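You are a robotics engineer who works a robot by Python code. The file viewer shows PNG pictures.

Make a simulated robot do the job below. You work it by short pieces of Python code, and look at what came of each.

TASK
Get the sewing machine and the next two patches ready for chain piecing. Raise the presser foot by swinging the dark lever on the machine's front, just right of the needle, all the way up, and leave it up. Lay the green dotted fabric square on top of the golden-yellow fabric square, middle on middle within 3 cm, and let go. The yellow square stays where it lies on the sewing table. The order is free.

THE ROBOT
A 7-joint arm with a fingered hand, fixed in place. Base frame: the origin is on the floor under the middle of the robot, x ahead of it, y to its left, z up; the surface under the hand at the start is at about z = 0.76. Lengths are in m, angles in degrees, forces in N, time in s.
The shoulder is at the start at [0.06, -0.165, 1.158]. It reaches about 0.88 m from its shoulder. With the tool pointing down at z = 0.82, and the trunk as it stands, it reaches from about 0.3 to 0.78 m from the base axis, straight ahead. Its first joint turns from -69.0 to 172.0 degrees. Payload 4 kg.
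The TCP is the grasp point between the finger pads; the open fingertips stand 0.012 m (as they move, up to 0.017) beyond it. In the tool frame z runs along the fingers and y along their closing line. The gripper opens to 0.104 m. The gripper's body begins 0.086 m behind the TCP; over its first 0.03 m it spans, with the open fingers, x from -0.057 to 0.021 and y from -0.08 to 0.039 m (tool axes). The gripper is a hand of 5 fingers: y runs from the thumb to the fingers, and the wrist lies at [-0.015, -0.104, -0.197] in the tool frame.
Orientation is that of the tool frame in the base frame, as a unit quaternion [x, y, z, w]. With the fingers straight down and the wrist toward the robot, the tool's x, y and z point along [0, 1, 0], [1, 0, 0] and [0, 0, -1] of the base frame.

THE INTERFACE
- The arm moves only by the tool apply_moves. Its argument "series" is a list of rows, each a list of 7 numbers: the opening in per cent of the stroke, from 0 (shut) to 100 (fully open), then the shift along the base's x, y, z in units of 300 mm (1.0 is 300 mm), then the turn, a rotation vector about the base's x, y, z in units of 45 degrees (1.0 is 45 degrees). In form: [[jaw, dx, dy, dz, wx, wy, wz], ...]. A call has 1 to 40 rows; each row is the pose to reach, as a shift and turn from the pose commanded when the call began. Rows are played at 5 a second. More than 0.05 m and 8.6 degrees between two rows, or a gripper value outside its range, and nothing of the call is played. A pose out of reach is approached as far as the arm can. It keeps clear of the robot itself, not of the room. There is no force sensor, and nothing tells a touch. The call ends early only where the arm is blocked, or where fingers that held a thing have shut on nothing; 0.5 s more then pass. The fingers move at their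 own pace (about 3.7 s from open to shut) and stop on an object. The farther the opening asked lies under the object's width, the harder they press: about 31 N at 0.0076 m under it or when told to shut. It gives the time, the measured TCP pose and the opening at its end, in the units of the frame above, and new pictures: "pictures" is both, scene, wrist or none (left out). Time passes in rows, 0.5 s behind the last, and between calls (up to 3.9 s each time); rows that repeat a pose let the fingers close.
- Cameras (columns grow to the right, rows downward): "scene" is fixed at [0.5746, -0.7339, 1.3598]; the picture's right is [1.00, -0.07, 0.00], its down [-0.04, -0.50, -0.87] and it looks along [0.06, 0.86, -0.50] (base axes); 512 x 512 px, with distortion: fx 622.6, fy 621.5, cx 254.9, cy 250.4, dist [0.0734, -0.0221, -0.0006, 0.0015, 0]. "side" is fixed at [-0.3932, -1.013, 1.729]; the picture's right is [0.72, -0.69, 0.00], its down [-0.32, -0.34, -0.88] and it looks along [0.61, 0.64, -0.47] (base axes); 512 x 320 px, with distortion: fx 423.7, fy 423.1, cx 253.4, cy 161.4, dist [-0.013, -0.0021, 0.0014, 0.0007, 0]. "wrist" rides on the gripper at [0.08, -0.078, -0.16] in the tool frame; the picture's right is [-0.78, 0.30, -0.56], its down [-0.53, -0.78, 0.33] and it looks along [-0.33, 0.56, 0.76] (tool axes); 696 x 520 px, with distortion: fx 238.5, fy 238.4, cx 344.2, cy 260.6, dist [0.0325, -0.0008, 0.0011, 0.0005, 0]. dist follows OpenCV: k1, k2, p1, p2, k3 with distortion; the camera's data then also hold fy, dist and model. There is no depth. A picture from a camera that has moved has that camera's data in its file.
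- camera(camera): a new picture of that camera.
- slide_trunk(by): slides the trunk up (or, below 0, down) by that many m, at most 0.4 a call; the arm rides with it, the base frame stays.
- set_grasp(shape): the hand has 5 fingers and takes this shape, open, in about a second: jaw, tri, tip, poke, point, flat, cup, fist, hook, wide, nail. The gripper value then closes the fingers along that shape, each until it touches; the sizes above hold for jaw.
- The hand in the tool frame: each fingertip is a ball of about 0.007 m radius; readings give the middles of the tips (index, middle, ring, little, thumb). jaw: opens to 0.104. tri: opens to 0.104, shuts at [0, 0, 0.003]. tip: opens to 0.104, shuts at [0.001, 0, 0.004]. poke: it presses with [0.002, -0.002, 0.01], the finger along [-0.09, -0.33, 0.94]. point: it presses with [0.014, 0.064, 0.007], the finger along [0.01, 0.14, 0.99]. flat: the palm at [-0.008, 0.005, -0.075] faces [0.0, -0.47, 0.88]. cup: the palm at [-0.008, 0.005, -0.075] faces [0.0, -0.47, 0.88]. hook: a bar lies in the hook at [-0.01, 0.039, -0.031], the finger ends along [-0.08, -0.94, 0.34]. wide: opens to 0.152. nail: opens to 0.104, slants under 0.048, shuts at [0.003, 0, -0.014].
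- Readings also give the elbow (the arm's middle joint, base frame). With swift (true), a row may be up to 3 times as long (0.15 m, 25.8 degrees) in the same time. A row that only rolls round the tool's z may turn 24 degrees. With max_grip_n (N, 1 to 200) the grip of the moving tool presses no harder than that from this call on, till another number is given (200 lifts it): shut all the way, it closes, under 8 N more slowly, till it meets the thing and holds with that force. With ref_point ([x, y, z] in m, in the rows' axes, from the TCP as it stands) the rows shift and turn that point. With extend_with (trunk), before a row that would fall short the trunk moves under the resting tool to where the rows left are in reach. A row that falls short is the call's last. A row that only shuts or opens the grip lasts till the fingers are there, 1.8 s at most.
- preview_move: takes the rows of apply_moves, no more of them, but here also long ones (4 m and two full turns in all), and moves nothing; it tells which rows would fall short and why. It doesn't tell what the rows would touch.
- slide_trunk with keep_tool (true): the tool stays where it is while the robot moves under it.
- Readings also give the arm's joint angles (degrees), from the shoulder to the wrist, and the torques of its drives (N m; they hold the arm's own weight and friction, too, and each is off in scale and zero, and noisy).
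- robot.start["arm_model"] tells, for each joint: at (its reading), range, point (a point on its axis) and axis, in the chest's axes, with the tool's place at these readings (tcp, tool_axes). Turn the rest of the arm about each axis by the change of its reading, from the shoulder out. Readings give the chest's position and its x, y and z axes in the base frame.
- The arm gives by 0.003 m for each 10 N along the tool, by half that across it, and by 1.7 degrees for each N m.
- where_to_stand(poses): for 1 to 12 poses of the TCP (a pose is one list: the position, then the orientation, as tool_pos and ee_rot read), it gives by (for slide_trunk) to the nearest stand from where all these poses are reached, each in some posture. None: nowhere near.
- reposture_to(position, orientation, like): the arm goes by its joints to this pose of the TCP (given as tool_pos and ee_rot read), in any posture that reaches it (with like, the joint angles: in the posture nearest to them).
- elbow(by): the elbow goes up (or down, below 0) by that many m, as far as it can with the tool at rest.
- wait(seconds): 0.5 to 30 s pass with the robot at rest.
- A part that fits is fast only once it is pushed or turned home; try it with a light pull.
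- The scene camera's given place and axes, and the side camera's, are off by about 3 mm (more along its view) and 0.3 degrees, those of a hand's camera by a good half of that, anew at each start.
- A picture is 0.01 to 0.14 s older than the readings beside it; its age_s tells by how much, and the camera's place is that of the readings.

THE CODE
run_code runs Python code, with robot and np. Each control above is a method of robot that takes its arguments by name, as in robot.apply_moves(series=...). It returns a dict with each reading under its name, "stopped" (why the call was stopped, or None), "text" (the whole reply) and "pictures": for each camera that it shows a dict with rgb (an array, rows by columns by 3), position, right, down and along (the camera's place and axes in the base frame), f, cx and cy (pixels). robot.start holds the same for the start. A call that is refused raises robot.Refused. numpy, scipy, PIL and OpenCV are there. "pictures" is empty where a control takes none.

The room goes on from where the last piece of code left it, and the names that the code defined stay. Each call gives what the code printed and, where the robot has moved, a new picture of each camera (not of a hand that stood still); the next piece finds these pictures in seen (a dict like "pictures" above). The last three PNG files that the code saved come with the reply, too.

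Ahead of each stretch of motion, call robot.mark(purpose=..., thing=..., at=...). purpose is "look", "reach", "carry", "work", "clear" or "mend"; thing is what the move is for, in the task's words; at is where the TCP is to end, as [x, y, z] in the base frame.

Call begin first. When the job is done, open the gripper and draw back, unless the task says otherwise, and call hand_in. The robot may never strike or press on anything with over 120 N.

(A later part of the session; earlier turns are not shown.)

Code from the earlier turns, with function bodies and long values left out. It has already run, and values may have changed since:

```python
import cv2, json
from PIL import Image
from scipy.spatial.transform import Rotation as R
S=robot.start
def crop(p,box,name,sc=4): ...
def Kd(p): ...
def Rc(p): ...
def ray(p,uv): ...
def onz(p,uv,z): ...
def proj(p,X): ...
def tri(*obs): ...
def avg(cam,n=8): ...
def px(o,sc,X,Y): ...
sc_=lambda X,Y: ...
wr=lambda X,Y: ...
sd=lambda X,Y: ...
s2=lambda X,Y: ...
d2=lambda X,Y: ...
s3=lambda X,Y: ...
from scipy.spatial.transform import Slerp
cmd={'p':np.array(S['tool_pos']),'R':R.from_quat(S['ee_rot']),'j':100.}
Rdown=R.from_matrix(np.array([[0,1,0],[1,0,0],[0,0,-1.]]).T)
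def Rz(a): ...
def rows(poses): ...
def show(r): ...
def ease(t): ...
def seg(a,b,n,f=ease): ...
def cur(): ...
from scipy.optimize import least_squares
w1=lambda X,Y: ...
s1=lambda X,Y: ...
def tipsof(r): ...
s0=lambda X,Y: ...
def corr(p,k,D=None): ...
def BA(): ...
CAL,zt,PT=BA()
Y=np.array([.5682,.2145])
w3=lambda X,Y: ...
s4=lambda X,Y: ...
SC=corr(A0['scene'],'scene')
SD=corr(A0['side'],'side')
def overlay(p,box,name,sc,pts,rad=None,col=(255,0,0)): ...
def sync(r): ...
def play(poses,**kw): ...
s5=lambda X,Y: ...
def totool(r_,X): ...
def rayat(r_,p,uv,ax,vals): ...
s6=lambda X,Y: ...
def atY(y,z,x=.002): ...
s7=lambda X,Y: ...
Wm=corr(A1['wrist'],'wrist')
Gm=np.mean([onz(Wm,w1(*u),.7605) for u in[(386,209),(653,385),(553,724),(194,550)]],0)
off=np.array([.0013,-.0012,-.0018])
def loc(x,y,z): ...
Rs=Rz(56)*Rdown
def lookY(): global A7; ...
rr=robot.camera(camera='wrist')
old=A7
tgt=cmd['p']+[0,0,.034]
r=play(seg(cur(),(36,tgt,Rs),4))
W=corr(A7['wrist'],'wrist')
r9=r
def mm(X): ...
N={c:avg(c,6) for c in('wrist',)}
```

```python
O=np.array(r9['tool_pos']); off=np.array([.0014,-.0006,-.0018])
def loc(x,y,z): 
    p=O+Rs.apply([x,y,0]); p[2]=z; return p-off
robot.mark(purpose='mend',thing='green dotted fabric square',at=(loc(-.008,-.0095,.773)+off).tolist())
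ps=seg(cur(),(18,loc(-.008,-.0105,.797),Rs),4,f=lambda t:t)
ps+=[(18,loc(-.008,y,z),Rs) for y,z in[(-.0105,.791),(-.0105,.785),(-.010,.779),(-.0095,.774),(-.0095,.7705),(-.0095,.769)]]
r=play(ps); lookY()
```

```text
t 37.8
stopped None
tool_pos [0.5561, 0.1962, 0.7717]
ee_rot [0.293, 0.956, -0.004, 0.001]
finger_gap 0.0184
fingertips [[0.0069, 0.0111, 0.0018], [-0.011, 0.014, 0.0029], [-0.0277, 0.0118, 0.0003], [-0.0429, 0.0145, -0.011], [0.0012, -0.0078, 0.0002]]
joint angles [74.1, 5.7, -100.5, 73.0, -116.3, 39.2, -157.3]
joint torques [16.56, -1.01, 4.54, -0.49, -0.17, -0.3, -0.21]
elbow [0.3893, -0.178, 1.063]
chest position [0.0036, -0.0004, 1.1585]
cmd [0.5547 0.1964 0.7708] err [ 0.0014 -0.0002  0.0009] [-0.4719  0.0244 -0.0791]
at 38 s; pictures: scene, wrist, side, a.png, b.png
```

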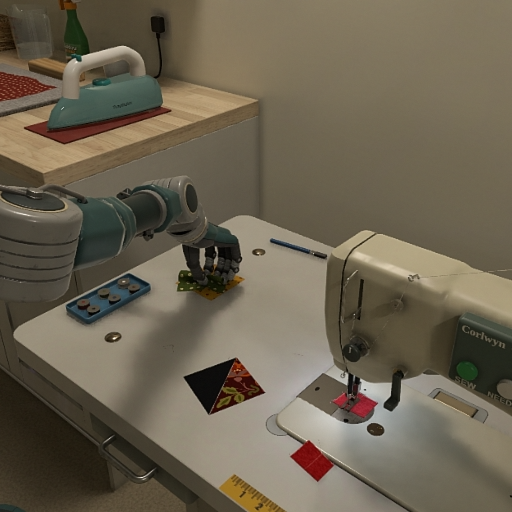

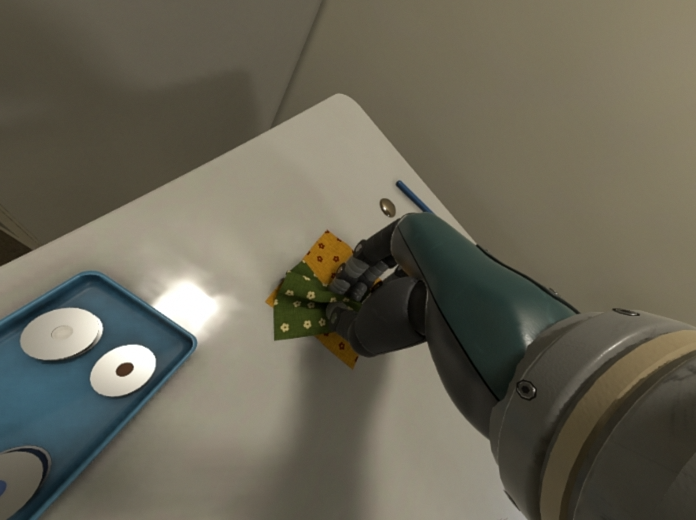

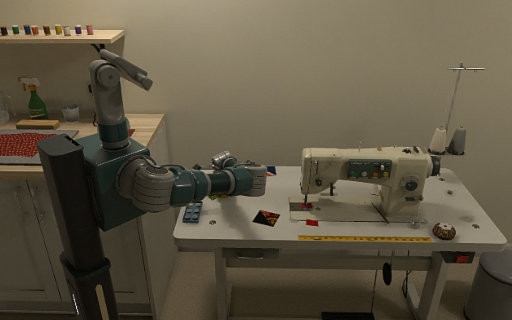

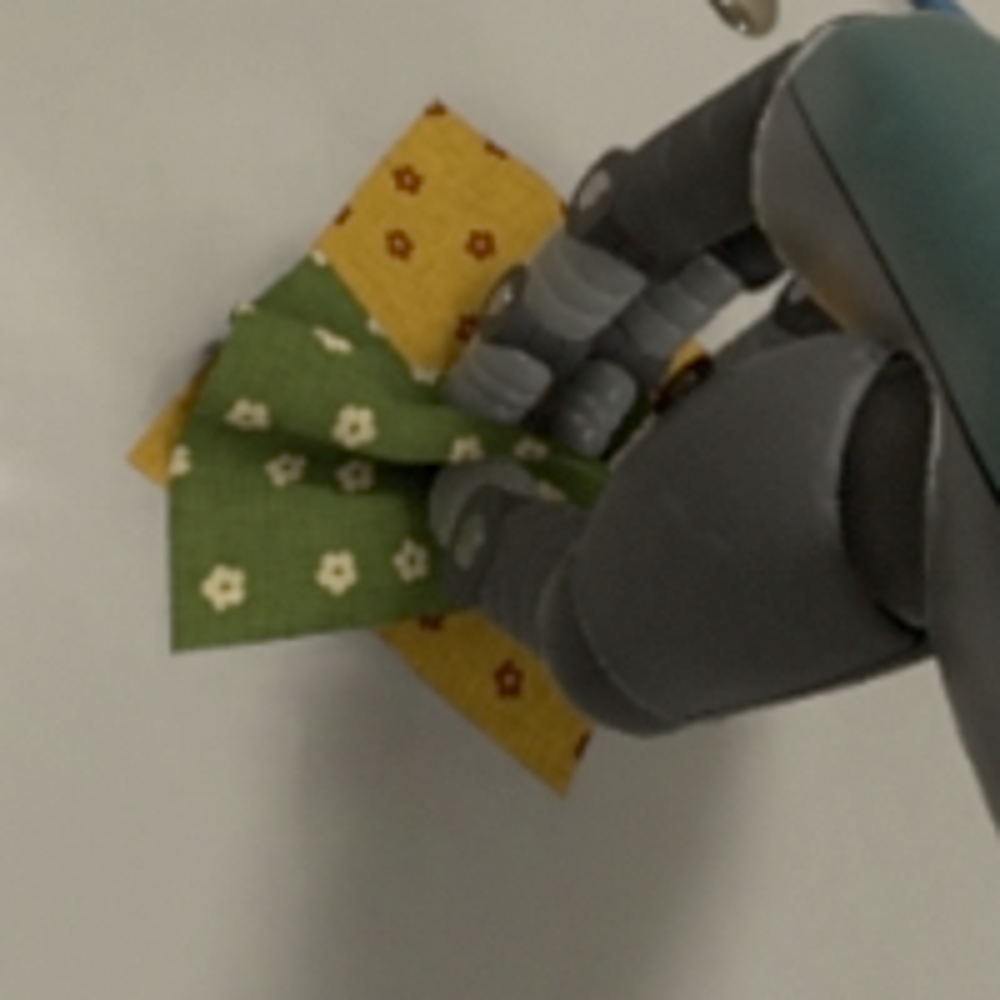

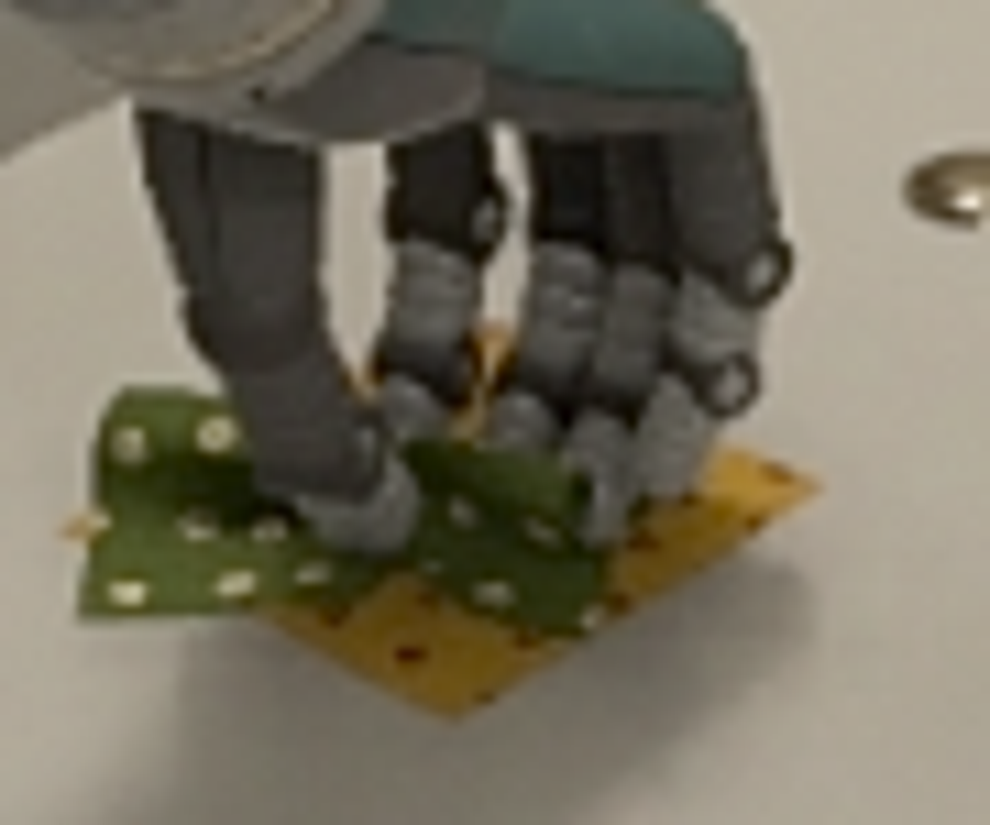

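```python
p0=cmd['p'].copy()
ps=[(18+4*i,p0+Rs.apply([0,.0026*i,0]),Rs) for i in range(1,9)]
pe=ps[-1][1]
ps+=[(54,pe+[0,0,.002],Rs),(58,pe+[0,0,.009],Rs),(62,pe+[0,0,.022],Rs),(66,pe+[0,0,.034],Rs),(70,pe+[0,0,.04],Rs)]
robot.mark(purpose='mend',thing='green dotted fabric square',at=(ps[-1][1]+off).tolist())
r=play(ps); lookY()
```

```text
t 41.0
stopped None
tool_pos [0.5683, 0.2113, 0.8094]
ee_rot [0.295, 0.956, -0.004, 0.001]
finger_gap 0.0741
fingertips [[0.0063, 0.042, 0.0038], [-0.0108, 0.0444, 0.0042], [-0.0282, 0.0433, -0.0007], [-0.0426, 0.0438, -0.0136], [0.0002, -0.044, 0.0031]]
joint angles [77.6, 3.4, -98.6, 71.1, -111.5, 42.3, -159.7]
joint torques [19.82, -2.4, 7.04, -0.13, -0.2, -0.81, -0.24]
elbow [0.3929, -0.1626, 1.0852]
chest position [0.004, -0.0002, 1.1585]
cmd [0.5664 0.2136 0.8108] err [ 0.0019 -0.0023 -0.0014] [-0.4716  0.0244 -0.2981]
at 41 s; pictures: scene, wrist, side, a.png, b.png
```

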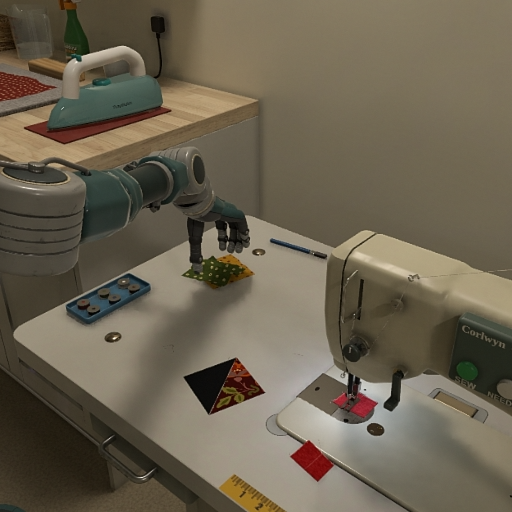

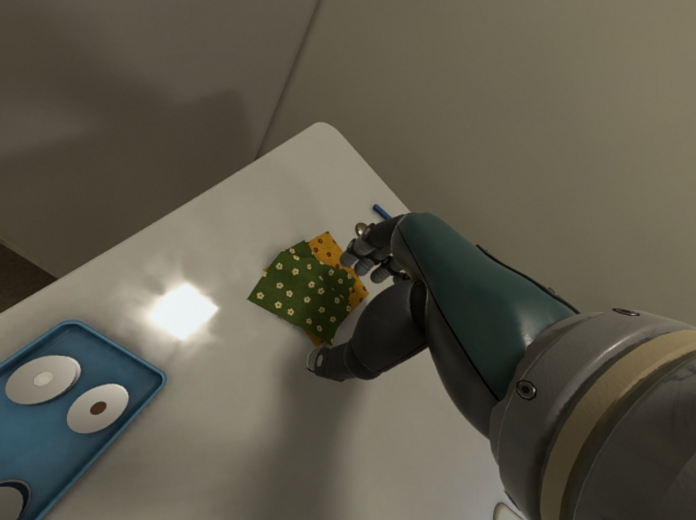

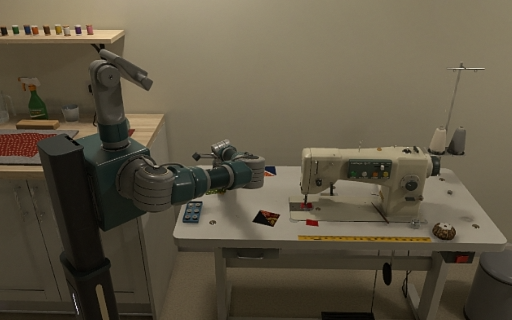

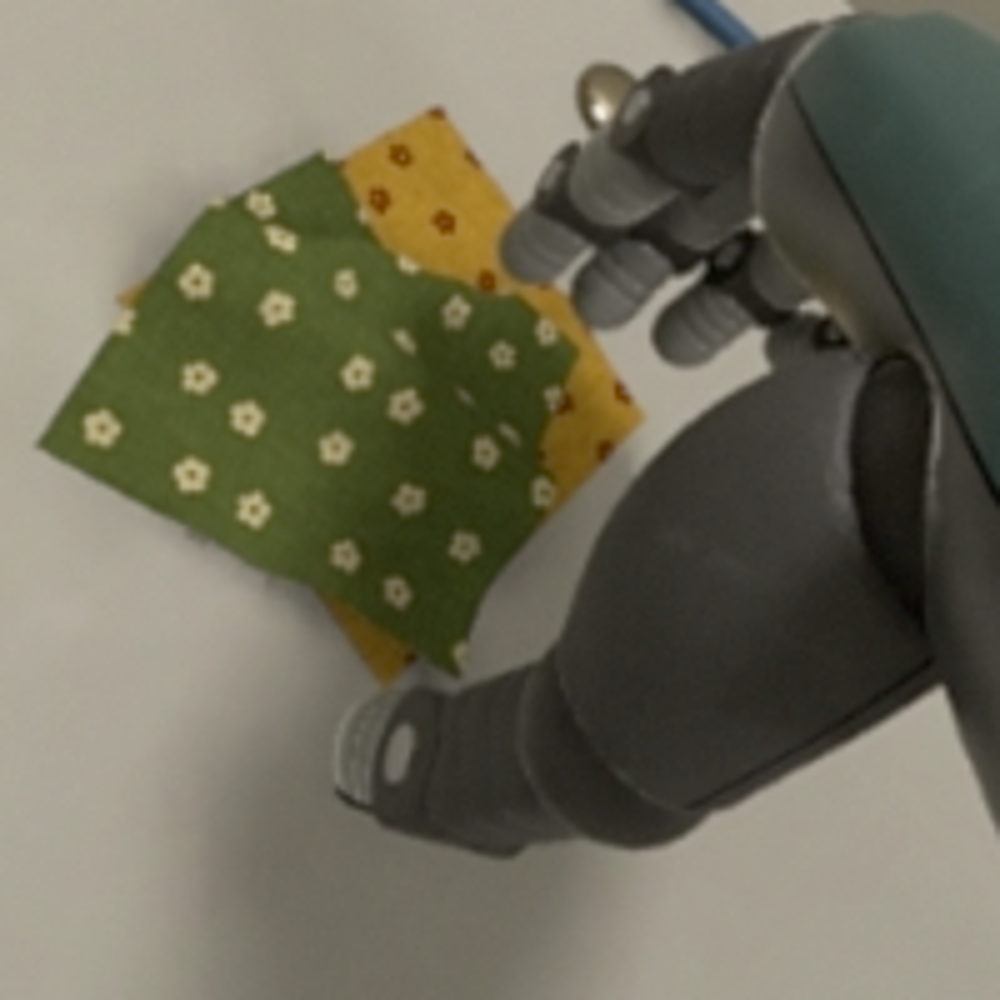

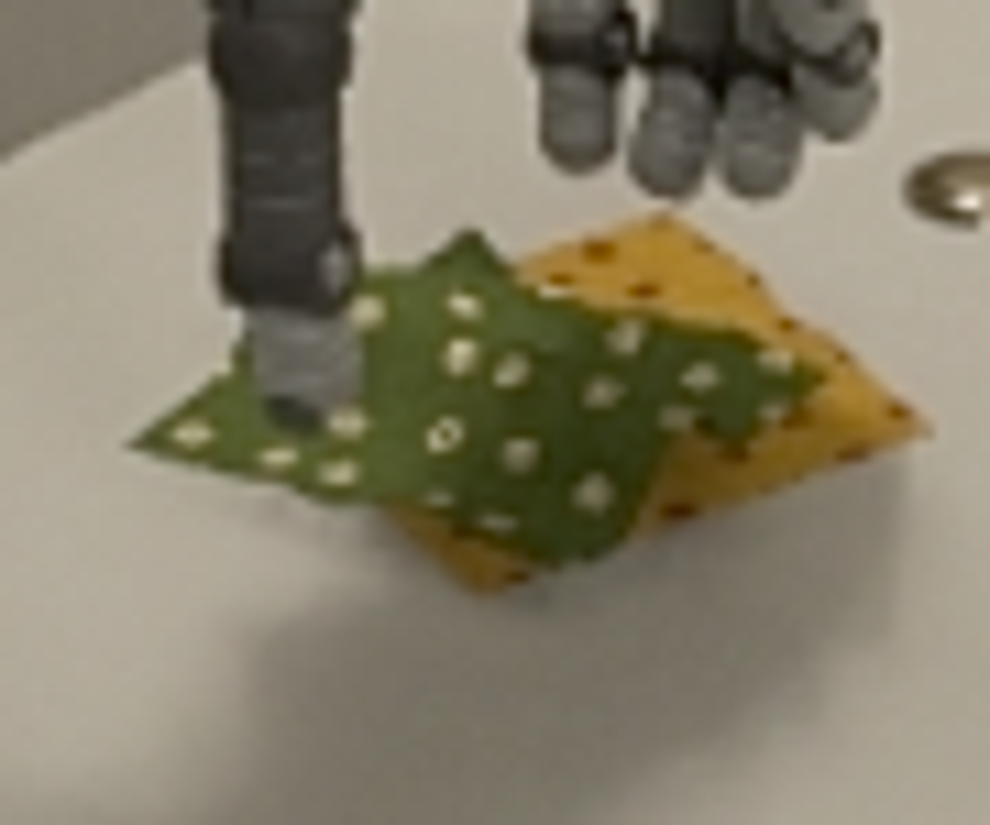

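```python
W=corr(A7['wrist'],'wrist'); r10=r
res={}
for n,a,b in[('g44,-44',(35,445),(120,446)),('g44,44',(322,150),(470,226)),('g-44,44',(580,352),(828,376)),('g-44,-44',(459,678),(556,572)),('37,-36',(101,428),(191,433)),('20,-36',(191,474),(279,458)),('7,-36',(253,510),(339,472)),('-13,-36',(345,555),(438,500)),('-26,-36',(397,592),(498,521)),('16,-21',(246,417),(346,423)),('-2,-17',(336,448),(445,435)),('-18,-19',(408,499),(519,454)),('-35,-19',(464,546),(592,492)),('23,-1',(277,308),(367,311)),('3,-3',(358,373),(459,356)),('-8,-3',(405,405),(511,370)),('-27,-2',(486,452),(600,391)),('14,14',(346,283),(462,303)),('-12,29',(456,312),(625,337)),('-27,30',(502,354),(701,376)),('y nr',(386,689),(482,598)),('y fr',(648,418),(936,432)),('y fl',(438,104),(668,209))]:
    X,e=tri((W,w3(*a)),(SC,s7(*b)));print(n,X,mm(X),round(e[0]*1000,1));res[n]=X
ynl=onz(W,w3(115,299),.761);print(ynl,mm(ynl))
yc=np.mean([ynl,res['y nr'],res['y fr'],res['y fl']],0);print('yellow',yc,yc[:2]-Y,mm(yc),mm(np.r_[Y,.76]),np.degrees(np.arctan2(*(res['y fl']-ynl)[1::-1])),np.degrees(np.arctan2(*(res['y fr']-res['y nr'])[1::-1])))
gc=np.mean([res[k] for k in res if k[0]=='g'],0);print('green',gc,mm(gc))
```

```text
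g44,-44 [0.5096 0.23   0.7599] [59.0, -17.0, -1] 0.7
g44,44 [0.5676 0.2838 0.7677] [42.0, 60.0, 7] 0.2
g-44,44 [0.6269 0.2396 0.7622] [-32.0, 57.0, 2] 0.9
g-44,-44 [0.58   0.1782 0.7653] [-28.0, -20.0, 5] 0.6
37,-36 [0.5208 0.2319 0.7605] [51.0, -9.0, 0] 0.2
20,-36 [0.5354 0.2222 0.761 ] [34.0, -9.0, 1] 0.3
7,-36 [0.5453 0.2143 0.7628] [21.0, -10.0, 2] 0.3
-13,-36 [0.5615 0.2038 0.7634] [2.0, -10.0, 3] 0.5
-26,-36 [0.5709 0.1957 0.764 ] [-11.0, -11.0, 4] 0.3
16,-21 [0.5465 0.2314 0.7616] [30.0, 5.0, 1] 0.4
-2,-17 [0.5628 0.2237 0.7634] [12.0, 7.0, 3] 0.5
-18,-19 [0.5748 0.2121 0.7664] [-5.0, 5.0, 6] 0.5
-35,-19 [0.5863 0.2018 0.765 ] [-20.0, 3.0, 5] 0.5
23,-1 [0.5505 0.2491 0.7725] [36.0, 21.0, 12] 0.5
3,-3 [0.5656 0.2362 0.7709] [16.0, 19.0, 10] 0.6
-8,-3 [0.5741 0.2292 0.7721] [5.0, 18.0, 12] 0.6
-27,-2 [0.5886 0.2181 0.7744] [-13.0, 17.0, 14] 0.9
14,14 [0.5664 0.2543 0.7703] [26.0, 35.0, 10] 0.7
-12,29 [0.5934 0.249  0.7657] [1.0, 46.0, 5] 0.8
-27,30 [0.6055 0.2403 0.7626] [-14.0, 45.0, 2] 0.6
y nr [0.5678 0.1792 0.7601] [-18.0, -26.0, 0] 0.2
y fr [0.6439 0.2234 0.7607] [-55.0, 53.0, 0] 1.0
y fl [0.6023 0.3    0.7605] [22.0, 93.0, 0] 0.6
[0.5255 0.2551 0.761 ] [60.0, 12.0, 1]
yellow [0.5849 0.2394 0.7606] [0.0167 0.0249] [2.0, 33.0, 0] [2.0, 3.0, 0] 30.288397795396687 30.147867575922408
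green [0.571  0.2329 0.7638] [10.0, 20.0, 3]
at 41 s; pictures: none, as the robot has not moved
```

```python
O=np.array(r10['tool_pos']); off=np.array([.0015,-.0008,-.0018])
Ra=Rz(51)*Rdown*R.from_euler('x',-.3,degrees=True)
pa=loc(.006,.009,.769)
ps=seg(cur(),(20,loc(.006,.009,.790),Ra),10,f=lambda t:t)
ps+=[(20,loc(.006,.009,z),Ra) for z in(.784,.779,.775,.7715,.769)]
n=10
for i in range(1,n+1):
    s=ease(i/n); c=np.r_[yc[:2]+(Y-yc[:2])*s,0]
    p=c+Rz(26*s).apply(pa+off-np.r_[yc[:2],0])-off
    ps.append((20,p,Rz(26*s)*Ra))
t=robot.preview_move(series=rows(ps))['text'];print(t)
if t.startswith('every'):
    robot.mark(purpose='mend',thing='golden-yellow fabric square',at=(ps[-1][1]+off+[0,0,.003]).tolist())
    r=play(ps); lookY()
```

```text
would fall short: row 21, 22, 23, 24, 25 (row 21: joint 7 at its end (1 is at the shoulder); short by 0.006 m and 5.0 degrees; another posture of the arm reaches the last pose; with extend_with the robot looks for a place from which the rows are in reach)
fingertips at the last pose, as now bent (base frame): [[0.564, 0.235, 0.765], [0.581, 0.232, 0.765], [0.598, 0.228, 0.769], [0.613, 0.226, 0.782], [0.551, 0.148, 0.766]]
at 41 s; pictures: scene, wrist, side
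```

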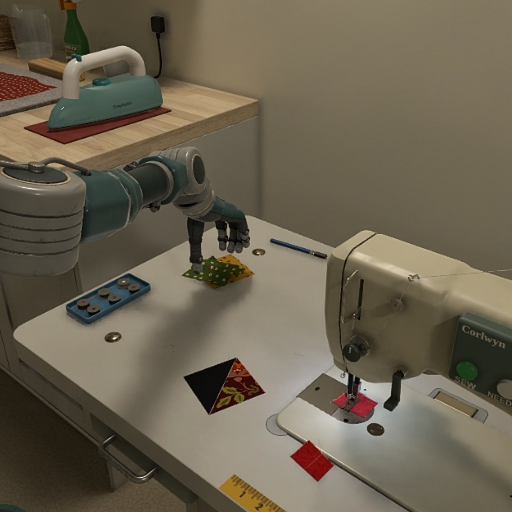

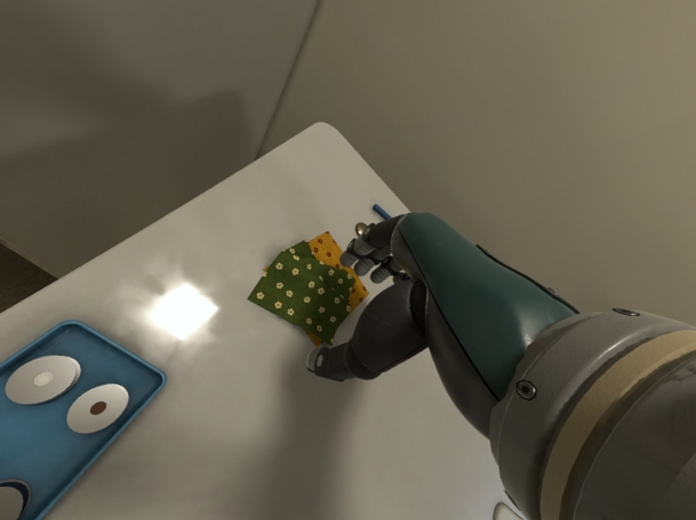

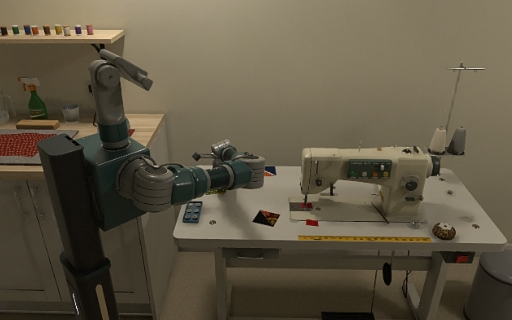

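```python
Ra=Rz(40)*Rdown*R.from_euler('x',-.3,degrees=True)
pa=loc(.007,.010,.769)
ps=seg(cur(),(20,loc(.007,.010,.790),Ra),10,f=lambda t:t)
ps+=[(20,loc(.007,.010,z),Ra) for z in(.784,.779,.775,.7715,.769)]
n=10
for i in range(1,n+1):
    s=ease(i/n); c=np.r_[yc[:2]+(Y-yc[:2])*s,0]
    p=c+Rz(25*s).apply(pa+off-np.r_[yc[:2],0])-off
    ps.append((20,p,Rz(25*s)*Ra))
t=robot.preview_move(series=rows(ps))['text'];print(t)
if t.startswith('every'):
    robot.mark(purpose='mend',thing='golden-yellow fabric square',at=(ps[-1][1]+off+[0,0,.003]).tolist())
    r=play(ps); lookY()
```

```text
every row is in reach
fingertips at the last pose, as now bent (base frame): [[0.572, 0.234, 0.765], [0.588, 0.228, 0.765], [0.603, 0.221, 0.769], [0.617, 0.215, 0.782], [0.541, 0.153, 0.766]]
t 46.4
stopped None
tool_pos [0.5597, 0.1937, 0.7717]
ee_rot [0.224, 0.975, 0.003, 0.002]
finger_gap 0.0205
fingertips [[0.0063, 0.0169, 0.0043], [-0.0113, 0.0173, 0.0038], [-0.0272, 0.0177, 0.0003], [-0.0423, 0.0193, -0.0115], [-0.0001, -0.018, 0.0029]]
joint angles [85.2, 1.9, -118.5, 69.6, -90.0, 24.2, -172.3]
joint torques [17.14, -0.09, 3.87, -2.08, -0.25, 0.04, -0.31]
elbow [0.4001, -0.1593, 1.1216]
chest position [0.0028, -0.0009, 1.1593]
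cmd [0.5582 0.1938 0.7708] err [ 0.0015 -0.0001  0.0009] [ 0.015  -0.1692 -0.878 ]
at 46 s; pictures: scene, wrist, side, a.png, b.png
```

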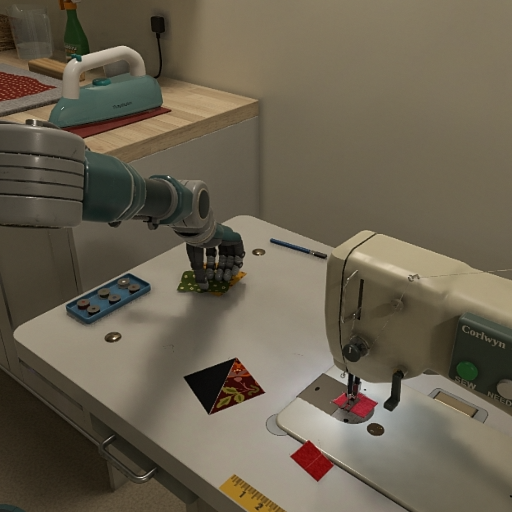

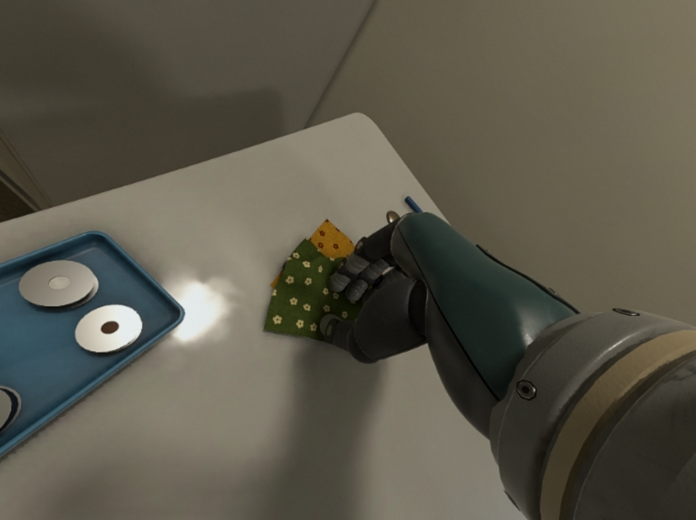

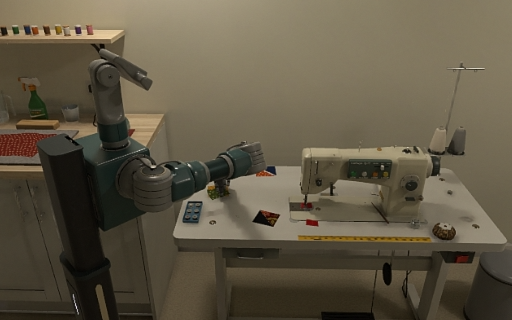

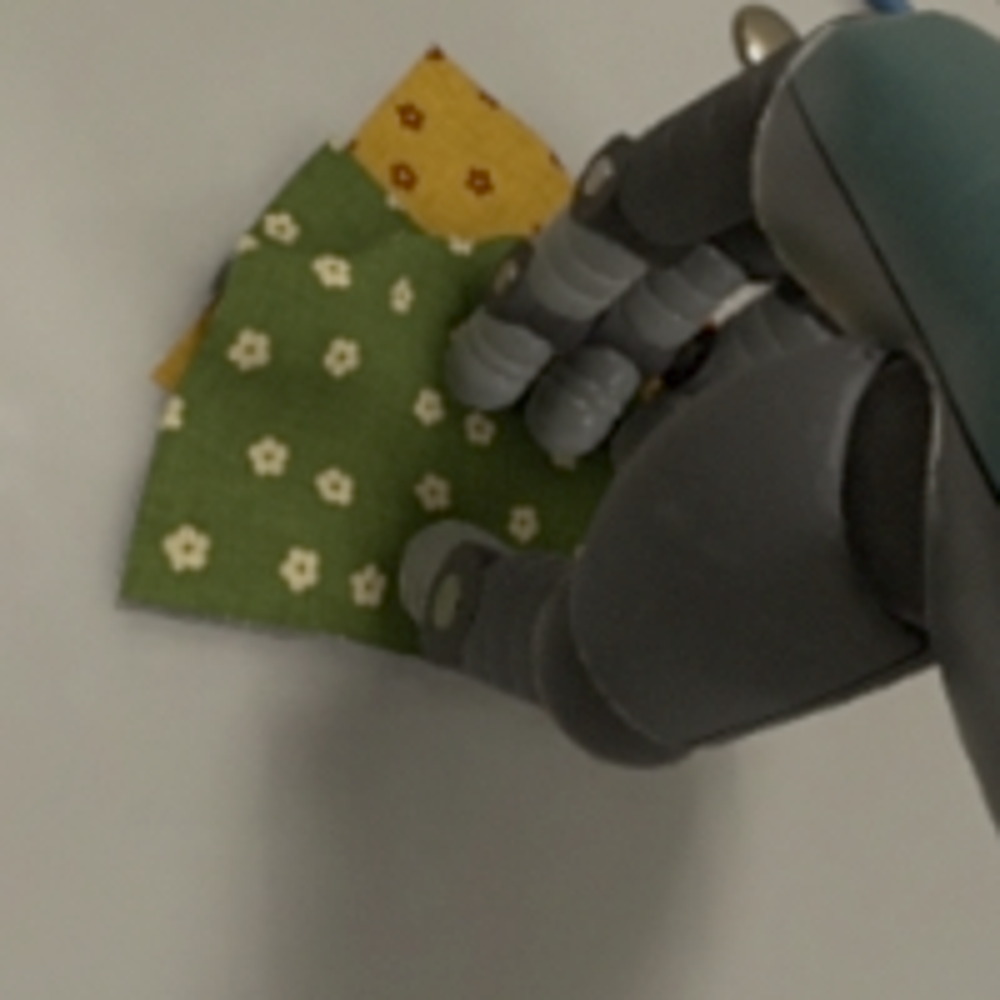

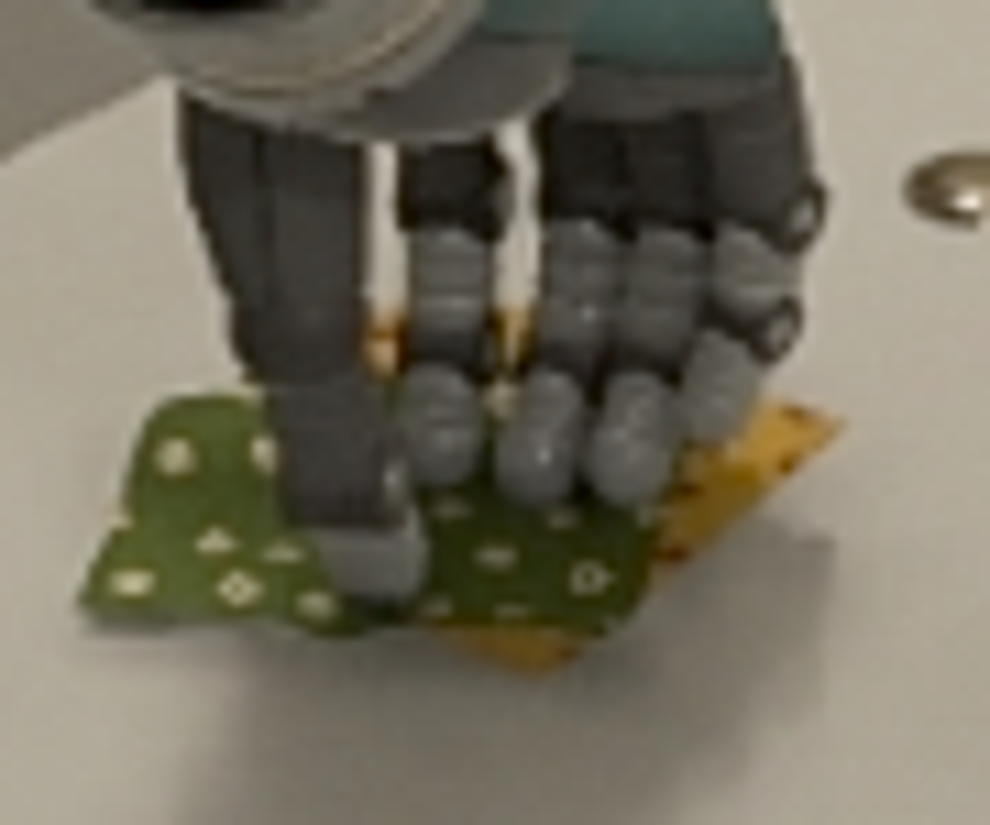

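```python
W=corr(A7['wrist'],'wrist'); r11=r
for n,a,b in[('g44,-44',(118,598),(76,602)),('37,-36',(186,548),(131,582)),('20,-36',(300,568),(238,589)),('7,-36',(368,586),(317,603)),('38,-5',(250,349),(174,456)),('-8,-3',(480,428),(452,509)),('-18,-19',(523,523),(496,557))]:
    X,e=tri((W,w3(*a)),(SC,s7(*b)));print(n,X,mm(X),round(e[0]*1000,1))
print('y nl',onz(W,w3(148,380),.761),'y fl',onz(W,w3(436,42),.762),'y nr',onz(SC,s7(542,682),.761),'y fr',onz(SC,s7(846,422),.762))
print([PT['Y%d'%i] for i in(3,0,2,1)])
print('g fl',onz(W,w3(332,138),.763),'g nr',onz(SC,s7(600,636),.765))
```

```text
g44,-44 [0.5034 0.1761 0.7644] [43.0, -40.0, 4] 0.6
37,-36 [0.5122 0.1826 0.7637] [38.0, -31.0, 3] 0.2
20,-36 [0.5292 0.1798 0.7634] [21.0, -26.0, 3] 0.0
7,-36 [0.5415 0.1774 0.7615] [9.0, -23.0, 1] 0.2
38,-5 [0.5188 0.2104 0.7695] [44.0, -3.0, 9] 0.1
-8,-3 [0.5633 0.2031 0.7617] [1.0, 10.0, 1] 0.0
-18,-19 [0.5701 0.1871 0.7625] [-12.0, -1.0, 2] 0.0
y nl [0.5066 0.2069 0.761 ] y fl [0.5587 0.2776 0.762 ] y nr [0.5767 0.1532 0.761 ] y fr [0.6284 0.2241 0.762 ]
[array([0.5065, 0.2019, 0.7606]), array([0.5558, 0.2755, 0.7606]), array([0.581 , 0.1536, 0.7605]), array([0.6294, 0.227 , 0.7606])]
g fl [0.5359 0.2517 0.763 ] g nr [0.586  0.1594 0.765 ]
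at 46 s; pictures: none, as the robot has not moved
```

```python
N=avg('scene',12)
im=N['rgb'][358:416,376:418].astype(float)/255
im=cv2.resize(im,None,fx=18,fy=18,interpolation=cv2.INTER_LANCZOS4)
Image.fromarray((255*np.clip(im/.45,0,1)**.6).astype(np.uint8)).save('a.png')
nn=np.array([-1,-1,0])/2**.5; rv=np.array([1,-1,0])/2**.5; up=np.array([0,0,1.])
def mach(X): return np.array([np.dot(X,rv),np.dot(X,nn),np.dot(X,up)]).T
for n,a,b in [('lever top front',s2(440,290),d2(580,340)),('paddle end',s2(318,735),d2(581,485)),('knob',s3(368,258),d2(403,325)),('green btn',(466,370),d2(890,195))]:
    X,e=tri((SC,a),(SD,b));print(n,X,mach(X),e)
AM=S['arm_model']
def fk(q,chest=np.array([.004,-.001,1.1585])):
    Rr=R.identity();t=np.zeros(3);pts=[]
    for i in range(7):
        p=np.array(AM['point'][i]);a=np.array(AM['axis'][i]);a=a/np.linalg.norm(a)
        pts.append(Rr.apply(p)+t+chest)
        Ri=R.from_rotvec(a*np.radians(q[i]-AM['at'][i]))
        t=t+Rr.apply(p-Ri.apply(p));Rr=Rr*Ri
    return Rr.apply(AM['tcp'])+t+chest,Rr*R.from_matrix(np.array(AM['tool_axes']).T),np.array(pts)
print(fk(r['joint angles'])[0],fk(r['joint angles'])[1].as_quat(),fk(r['joint angles'])[2])
```

```text
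lever top front [ 0.7657 -0.2218  0.9026] [ 0.6983 -0.3846  0.9026] [0.0009132396489378033, 0.0009132396489378981]
paddle end [ 0.7569 -0.2324  0.866 ] [ 0.6996 -0.3709  0.866 ] [0.0001804496734404488, 0.00018044967344024268]
knob [ 0.7209 -0.1958  0.9149] [ 0.6482 -0.3713  0.9149] [0.0004976611692639281, 0.0004976611692638364]
green btn [ 0.8116 -0.2816  0.9564] [ 0.773  -0.3748  0.9564] [0.000993711060235264, 0.000993711060235014]
[0.5605 0.1956 0.7746] [0.2242 0.9745 0.003  0.0059] [[ 0.0602 -0.0946  1.1587]
 [ 0.0602 -0.1646  1.1588]
 [ 0.1619 -0.168   1.1505]
 [ 0.3988 -0.1583  1.1219]
 [ 0.4522 -0.082   1.0748]
 [ 0.5258  0.0945  0.9711]
 [ 0.5408  0.1244  0.9275]]
at 46 s; pictures: a.png
```

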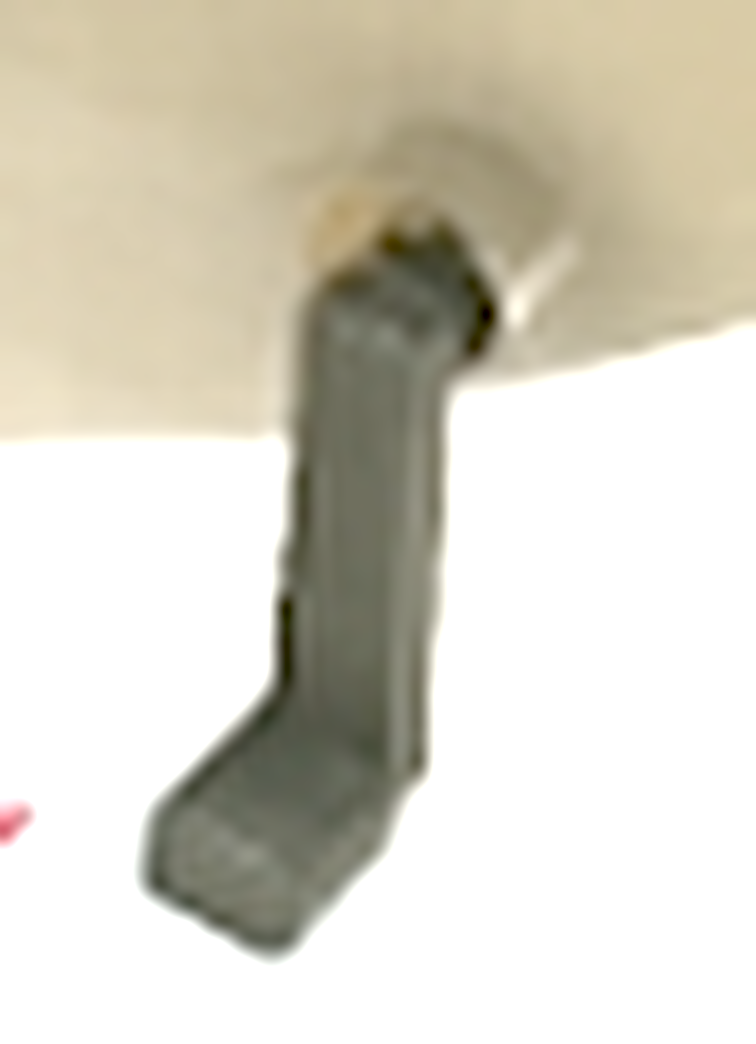

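```python
p0=cmd['p'].copy(); R0=cmd['R']
tgt=p0+[0,-.015,.09]
robot.mark(purpose='clear',thing='green dotted fabric square',at=(tgt+off).tolist())
ps=[(20,p0+[0,0,.005],R0),(20,p0+[0,0,.015],R0),(24,p0+[0,0,.032],Rz(-1)*R0),(30,p0+[0,-.003,.055],Rz(-4)*R0),(36,p0+[0,-.009,.076],Rz(-8)*R0),(42,tgt,Rz(-12)*R0)]
r=play(ps); lookY()
```

```text
t 48.1
stopped None
tool_pos [0.559, 0.1785, 0.8587]
ee_rot [0.327, 0.945, -0.001, 0.002]
finger_gap 0.0424
fingertips [[0.0057, 0.0288, 0.0037], [-0.0102, 0.0295, 0.0046], [-0.0269, 0.0303, 0.0012], [-0.0421, 0.0308, -0.0123], [0.0002, -0.0291, 0.0029]]
joint angles [96.9, 6.1, -117.2, 83.1, -103.7, 32.2, -141.9]
joint torques [20.03, -0.26, 6.44, -2.56, -0.31, -0.62, -0.19]
elbow [0.3978, -0.184, 1.1924]
chest position [0.0035, -0.003, 1.1576]
cmd [0.5582 0.1788 0.8608] err [ 0.0008 -0.0003 -0.0021] [-0.4191  0.002  -1.1751]
at 48 s; pictures: scene, wrist, side, a.png, b.png
```

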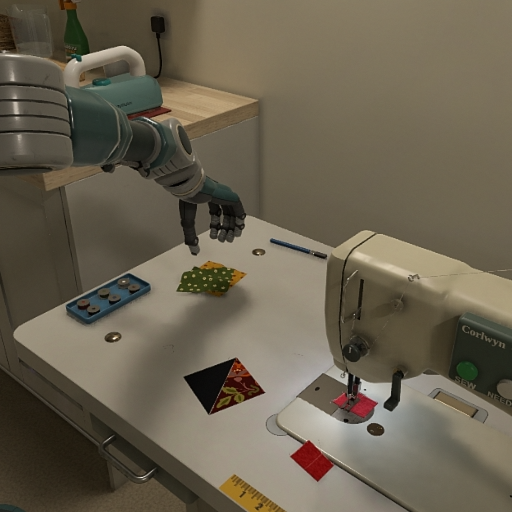

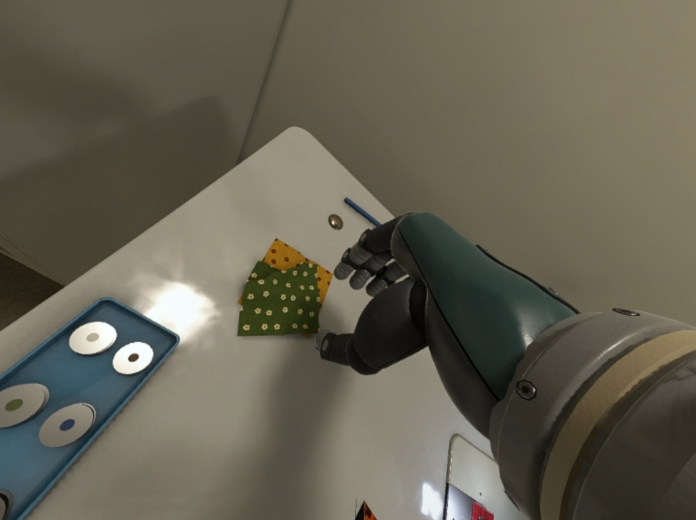

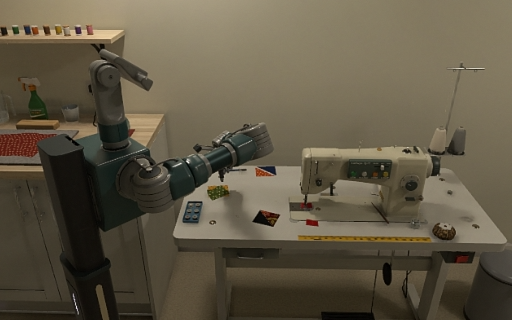

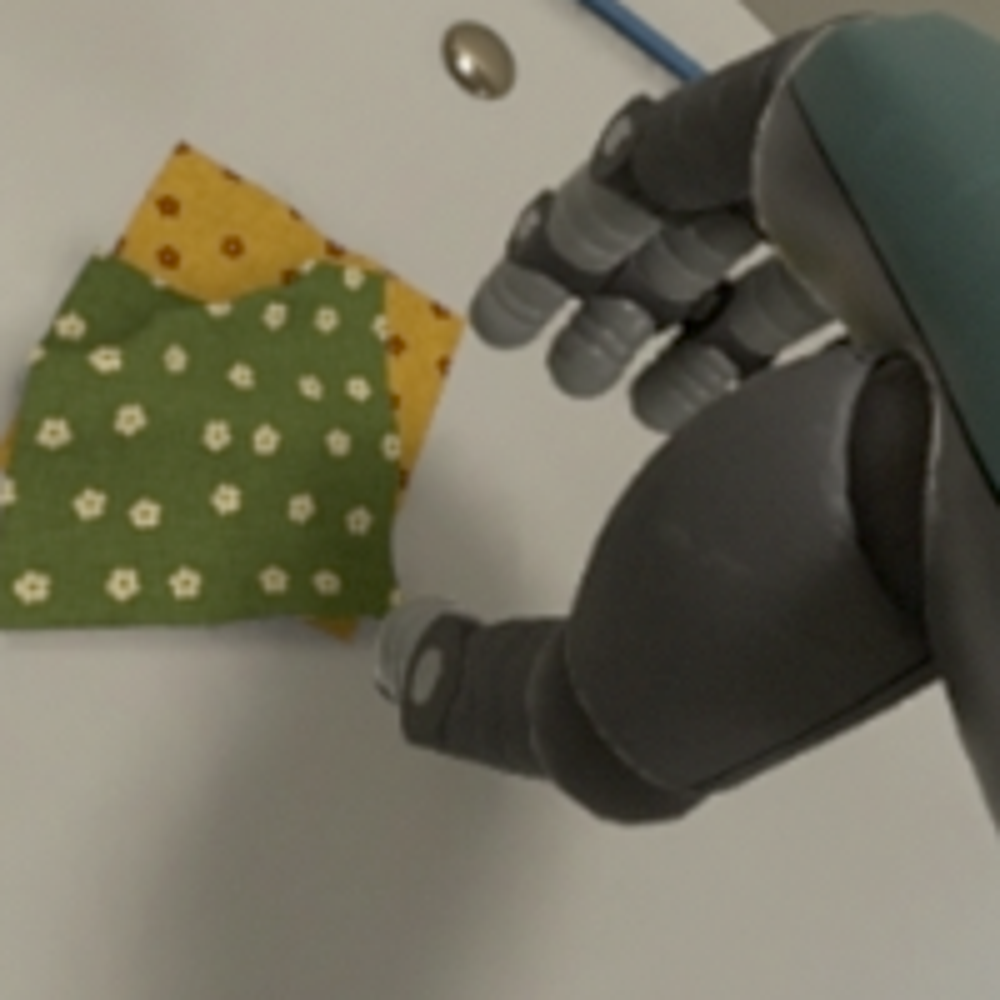

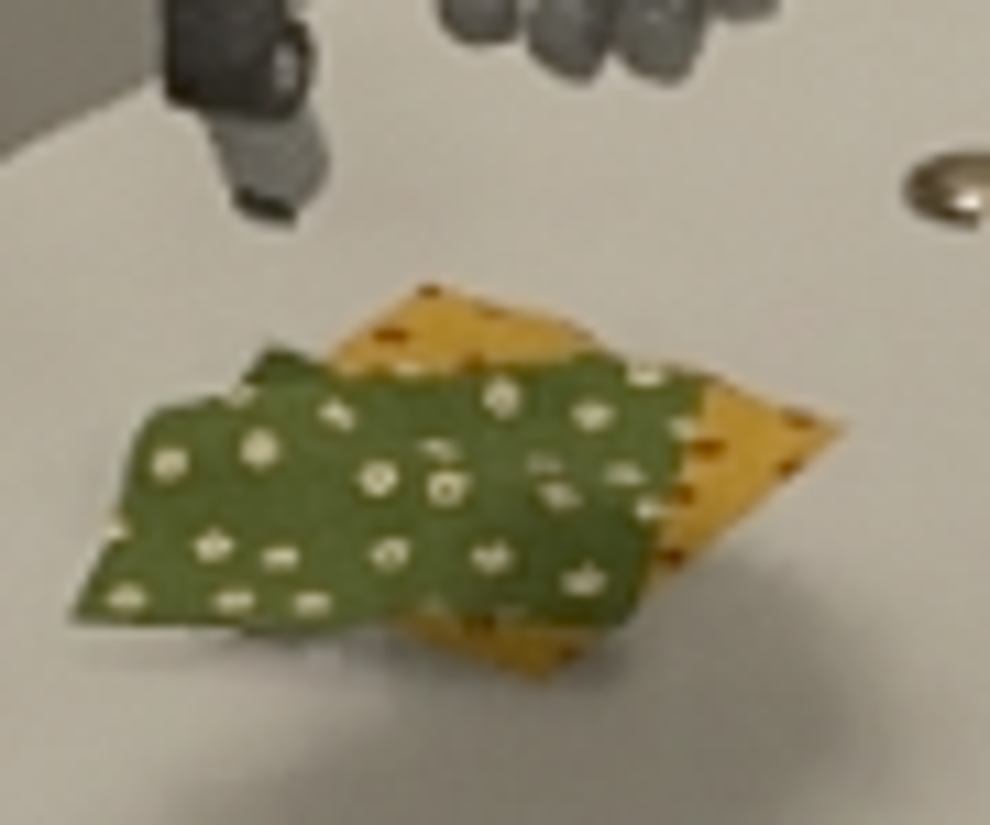

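```python
W=corr(A7['wrist'],'wrist'); r12=r; res={}
for n,a,b in[('g44,-44',(-13,632),(66,622)),('g44,44',(100,248),(270,335)),('g-44,44',(384,272),(708,378)),('g-44,-44',(393,615),(612,634)),('37,-36',(32,586),(126,598)),('20,-36',(123,583),(233,600)),('7,-36',(185,583),(311,602)),('-13,-36',(273,580),(432,605)),('27,-19',(90,504),(213,546)),('-2,-17',(226,498),(390,553)),('-18,-19',(301,508),(492,557)),('-35,-19',(358,520),(584,580)),('38,-5',(53,433),(168,462)),('23,-1',(130,419),(260,449)),('3,-3',(217,435),(379,479)),('-8,-3',(265,439),(447,487)),('-27,-2',(338,442),(558,495)),('14,14',(175,358),(336,413)),('-4,13',(241,376),(436,449)),('-12,29',(275,316),(502,396)),('-27,30',(327,320),(593,414)),('y nr',(348,641),(545,686)),('y fr',(466,319),(850,426)),('y fl',(182,140),(430,282))]:
    X,e=tri((W,w3(*a)),(SC,s7(*b)));print(n,X,round((X[2]-.7605)*1000),round(e[0]*1000,1));res[n]=X
yc=(res['y nr']+res['y fl'])/2;print('yellow',yc,yc[:2]-Y)
mat=np.array([[float(v) for v in k.lstrip('g').split(',')] for k in res if k[0]!='y']);Xs=np.array([res[k] for k in res if k[0]!='y'])
co=np.linalg.lstsq(np.c_[mat,np.ones(len(mat))],Xs,rcond=None)[0];print(co,np.linalg.norm((co[2]-yc)[:2]))
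def M2B(r_,n_,z_): return r_*rv+n_*nn+z_*up
def Rhand(pitch=15,roll=0,yaw=0):
    R0=R.from_matrix(np.array([up,rv,-nn]).T)
    Rp=R.from_rotvec(-rv*np.radians(pitch))*R0
    return Rz(yaw)*Rp*R.from_euler('z',-roll,degrees=True)
RL=Rhand();print(RL.as_matrix().T)
a=mach(cmd['p']);print(a)
def bez(P,s):
    P=[np.array(p,float) for p in P]
    while len(P)>1: P=[(1-s)*P[i]+s*P[i+1] for i in range(len(P)-1)]
    return P[0]
ctrl=[a,(.33,-.42,.99),(.50,-.24,.95),(.70,-.25,.885),(.70,-.315,.874)]
def trap(t,a=.25):
    v=1/(1-a)
    return v*t*t/(2*a) if t<a else (1-v*(1-t)**2/(2*a) if t>1-a else v*(t-a/2))
n=24; sl=Slerp([0,1],R.concatenate([cmd['R'],RL]))
toLever=[(40,M2B(*bez(ctrl,trap((i+1)/n))),sl(trap((i+1)/n))) for i in range(n)]
print(robot.preview_move(series=rows(toLever))['text'])
def ik(p,Rr,q0):
    lo,hi=np.array(AM['range']).T
    def f(q):
        a,b,_=fk(q); return np.r_[(a-p)*1000,np.degrees((b*Rr.inv()).as_rotvec())*3,(q-q0)*.02]
    return least_squares(f,np.clip(q0,lo+.1,hi-.1),bounds=(lo,hi)).x
q=np.array(r['joint angles']);prev=cmd['p']
for i,(j,p,Rr) in enumerate(toLever):
    q=ik(p,Rr,q);pts=fk(q)[2]
    if i%2: print(q.round(),'tcp',mach(p).round(3),'elb',mach(pts[3]).round(2),'wr',mach(pts[5]).round(2),round(np.linalg.norm(p-prev),3))
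    prev=p
```

```text
g44,-44 [0.5019 0.1743 0.762 ] 2 0.5
g44,44 [0.5332 0.2477 0.7687] 8 0.7
g-44,44 [0.6058 0.2391 0.7619] 1 0.6
g-44,-44 [0.5864 0.157  0.7658] 5 1.7
37,-36 [0.5111 0.1809 0.7617] 1 0.5
20,-36 [0.528  0.1774 0.7627] 2 0.5
7,-36 [0.5403 0.1745 0.7635] 3 0.6
-13,-36 [0.5593 0.1707 0.7643] 4 0.7
27,-19 [0.5244 0.1945 0.7619] 1 0.6
-2,-17 [0.5529 0.1902 0.7619] 1 0.4
-18,-19 [0.5691 0.1846 0.7638] 3 0.5
-35,-19 [0.5835 0.1793 0.7621] 2 0.6
38,-5 [0.5174 0.209  0.7691] 9 0.6
23,-1 [0.5323 0.2092 0.7706] 10 0.5
3,-3 [0.5513 0.2035 0.7675] 7 0.5
-8,-3 [0.5623 0.2009 0.7671] 7 0.5
-27,-2 [0.58   0.1975 0.7668] 6 0.5
14,14 [0.5445 0.2213 0.7694] 9 0.5
-4,13 [0.5606 0.2163 0.7648] 4 0.4
-12,29 [0.5714 0.2293 0.7662] 6 0.7
-27,30 [0.5863 0.2278 0.7629] 2 0.6
y nr [0.5764 0.1538 0.7593] -1 0.8
y fr [0.6286 0.2248 0.7602] 0 0.7
y fl [0.5598 0.2767 0.7605] 0 0.7
yellow [0.5681 0.2152 0.7599] [-0.0001  0.0007]
[[-0.0009  0.0002  0.    ]
 [ 0.0003  0.0009  0.    ]
 [ 0.5553  0.2053  0.7652]] 0.0162289650940229
[[ 0.183   0.183   0.9659]
 [ 0.7071 -0.7071  0.    ]
 [ 0.683   0.683  -0.2588]]
[ 0.2683 -0.5211  0.8608]
every row is in reach
fingertips at the last pose, as now bent (base frame): [[0.744, -0.29, 0.876], [0.74, -0.292, 0.859], [0.736, -0.298, 0.845], [0.725, -0.31, 0.834], [0.701, -0.25, 0.872]]
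[  97.    9. -117.   86. -104.   31. -141.] tcp [ 0.273 -0.513  0.87 ] elb [ 0.42 -0.14  1.19] wr [ 0.3  -0.41  1.06] 0.01
[  99.   17. -115.   94. -112.   31. -131.] tcp [ 0.29  -0.489  0.894] elb [ 0.45 -0.1   1.2 ] wr [ 0.32 -0.37  1.08] 0.022
[  98.   31. -111.  105. -121.   31. -120.] tcp [ 0.326 -0.445  0.921] elb [ 0.48 -0.03  1.19] wr [ 0.36 -0.31  1.09] 0.035
[  94.   47. -108.  112. -128.   28. -113.] tcp [ 0.379 -0.393  0.938] elb [0.5  0.07 1.17] wr [ 0.41 -0.23  1.09] 0.039
[  89.   60. -105.  114. -132.   20. -109.] tcp [ 0.441 -0.346  0.941] elb [0.49 0.14 1.15] wr [ 0.46 -0.17  1.07] 0.038
[  82.   68. -101.  109. -133.   10. -104.] tcp [ 0.506 -0.31   0.933] elb [0.48 0.19 1.14] wr [ 0.51 -0.11  1.04] 0.037
[  68.   71.  -89.  101. -135.    3.  -98.] tcp [ 0.569 -0.286  0.92 ] elb [0.47 0.21 1.11] wr [ 0.55 -0.08  1.01] 0.034
[  51.   68.  -72.   92. -132.   -1.  -95.] tcp [ 0.626 -0.277  0.904] elb [0.46 0.21 1.07] wr [ 0.59 -0.07  0.97] 0.029
[  38.   60.  -54.   83. -131.    1.  -95.] tcp [ 0.671 -0.283  0.889] elb [0.45 0.19 1.02] wr [ 0.61 -0.08  0.94] 0.022
[  29.   50.  -36.   79. -136.    6.  -93.] tcp [ 0.694 -0.298  0.879] elb [0.43 0.16 0.97] wr [ 0.61 -0.1   0.92] 0.012
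[  25.   42.  -26.   78. -143.   11.  -91.] tcp [ 0.7   -0.31   0.875] elb [0.4  0.14 0.93] wr [ 0.6  -0.11  0.91] 0.006
[  24.   39.  -22.   78. -145.   13.  -90.] tcp [ 0.7   -0.315  0.874] elb [0.4  0.13 0.92] wr [ 0.6  -0.12  0.91] 0.001
at 48 s; pictures: scene, wrist, side
```

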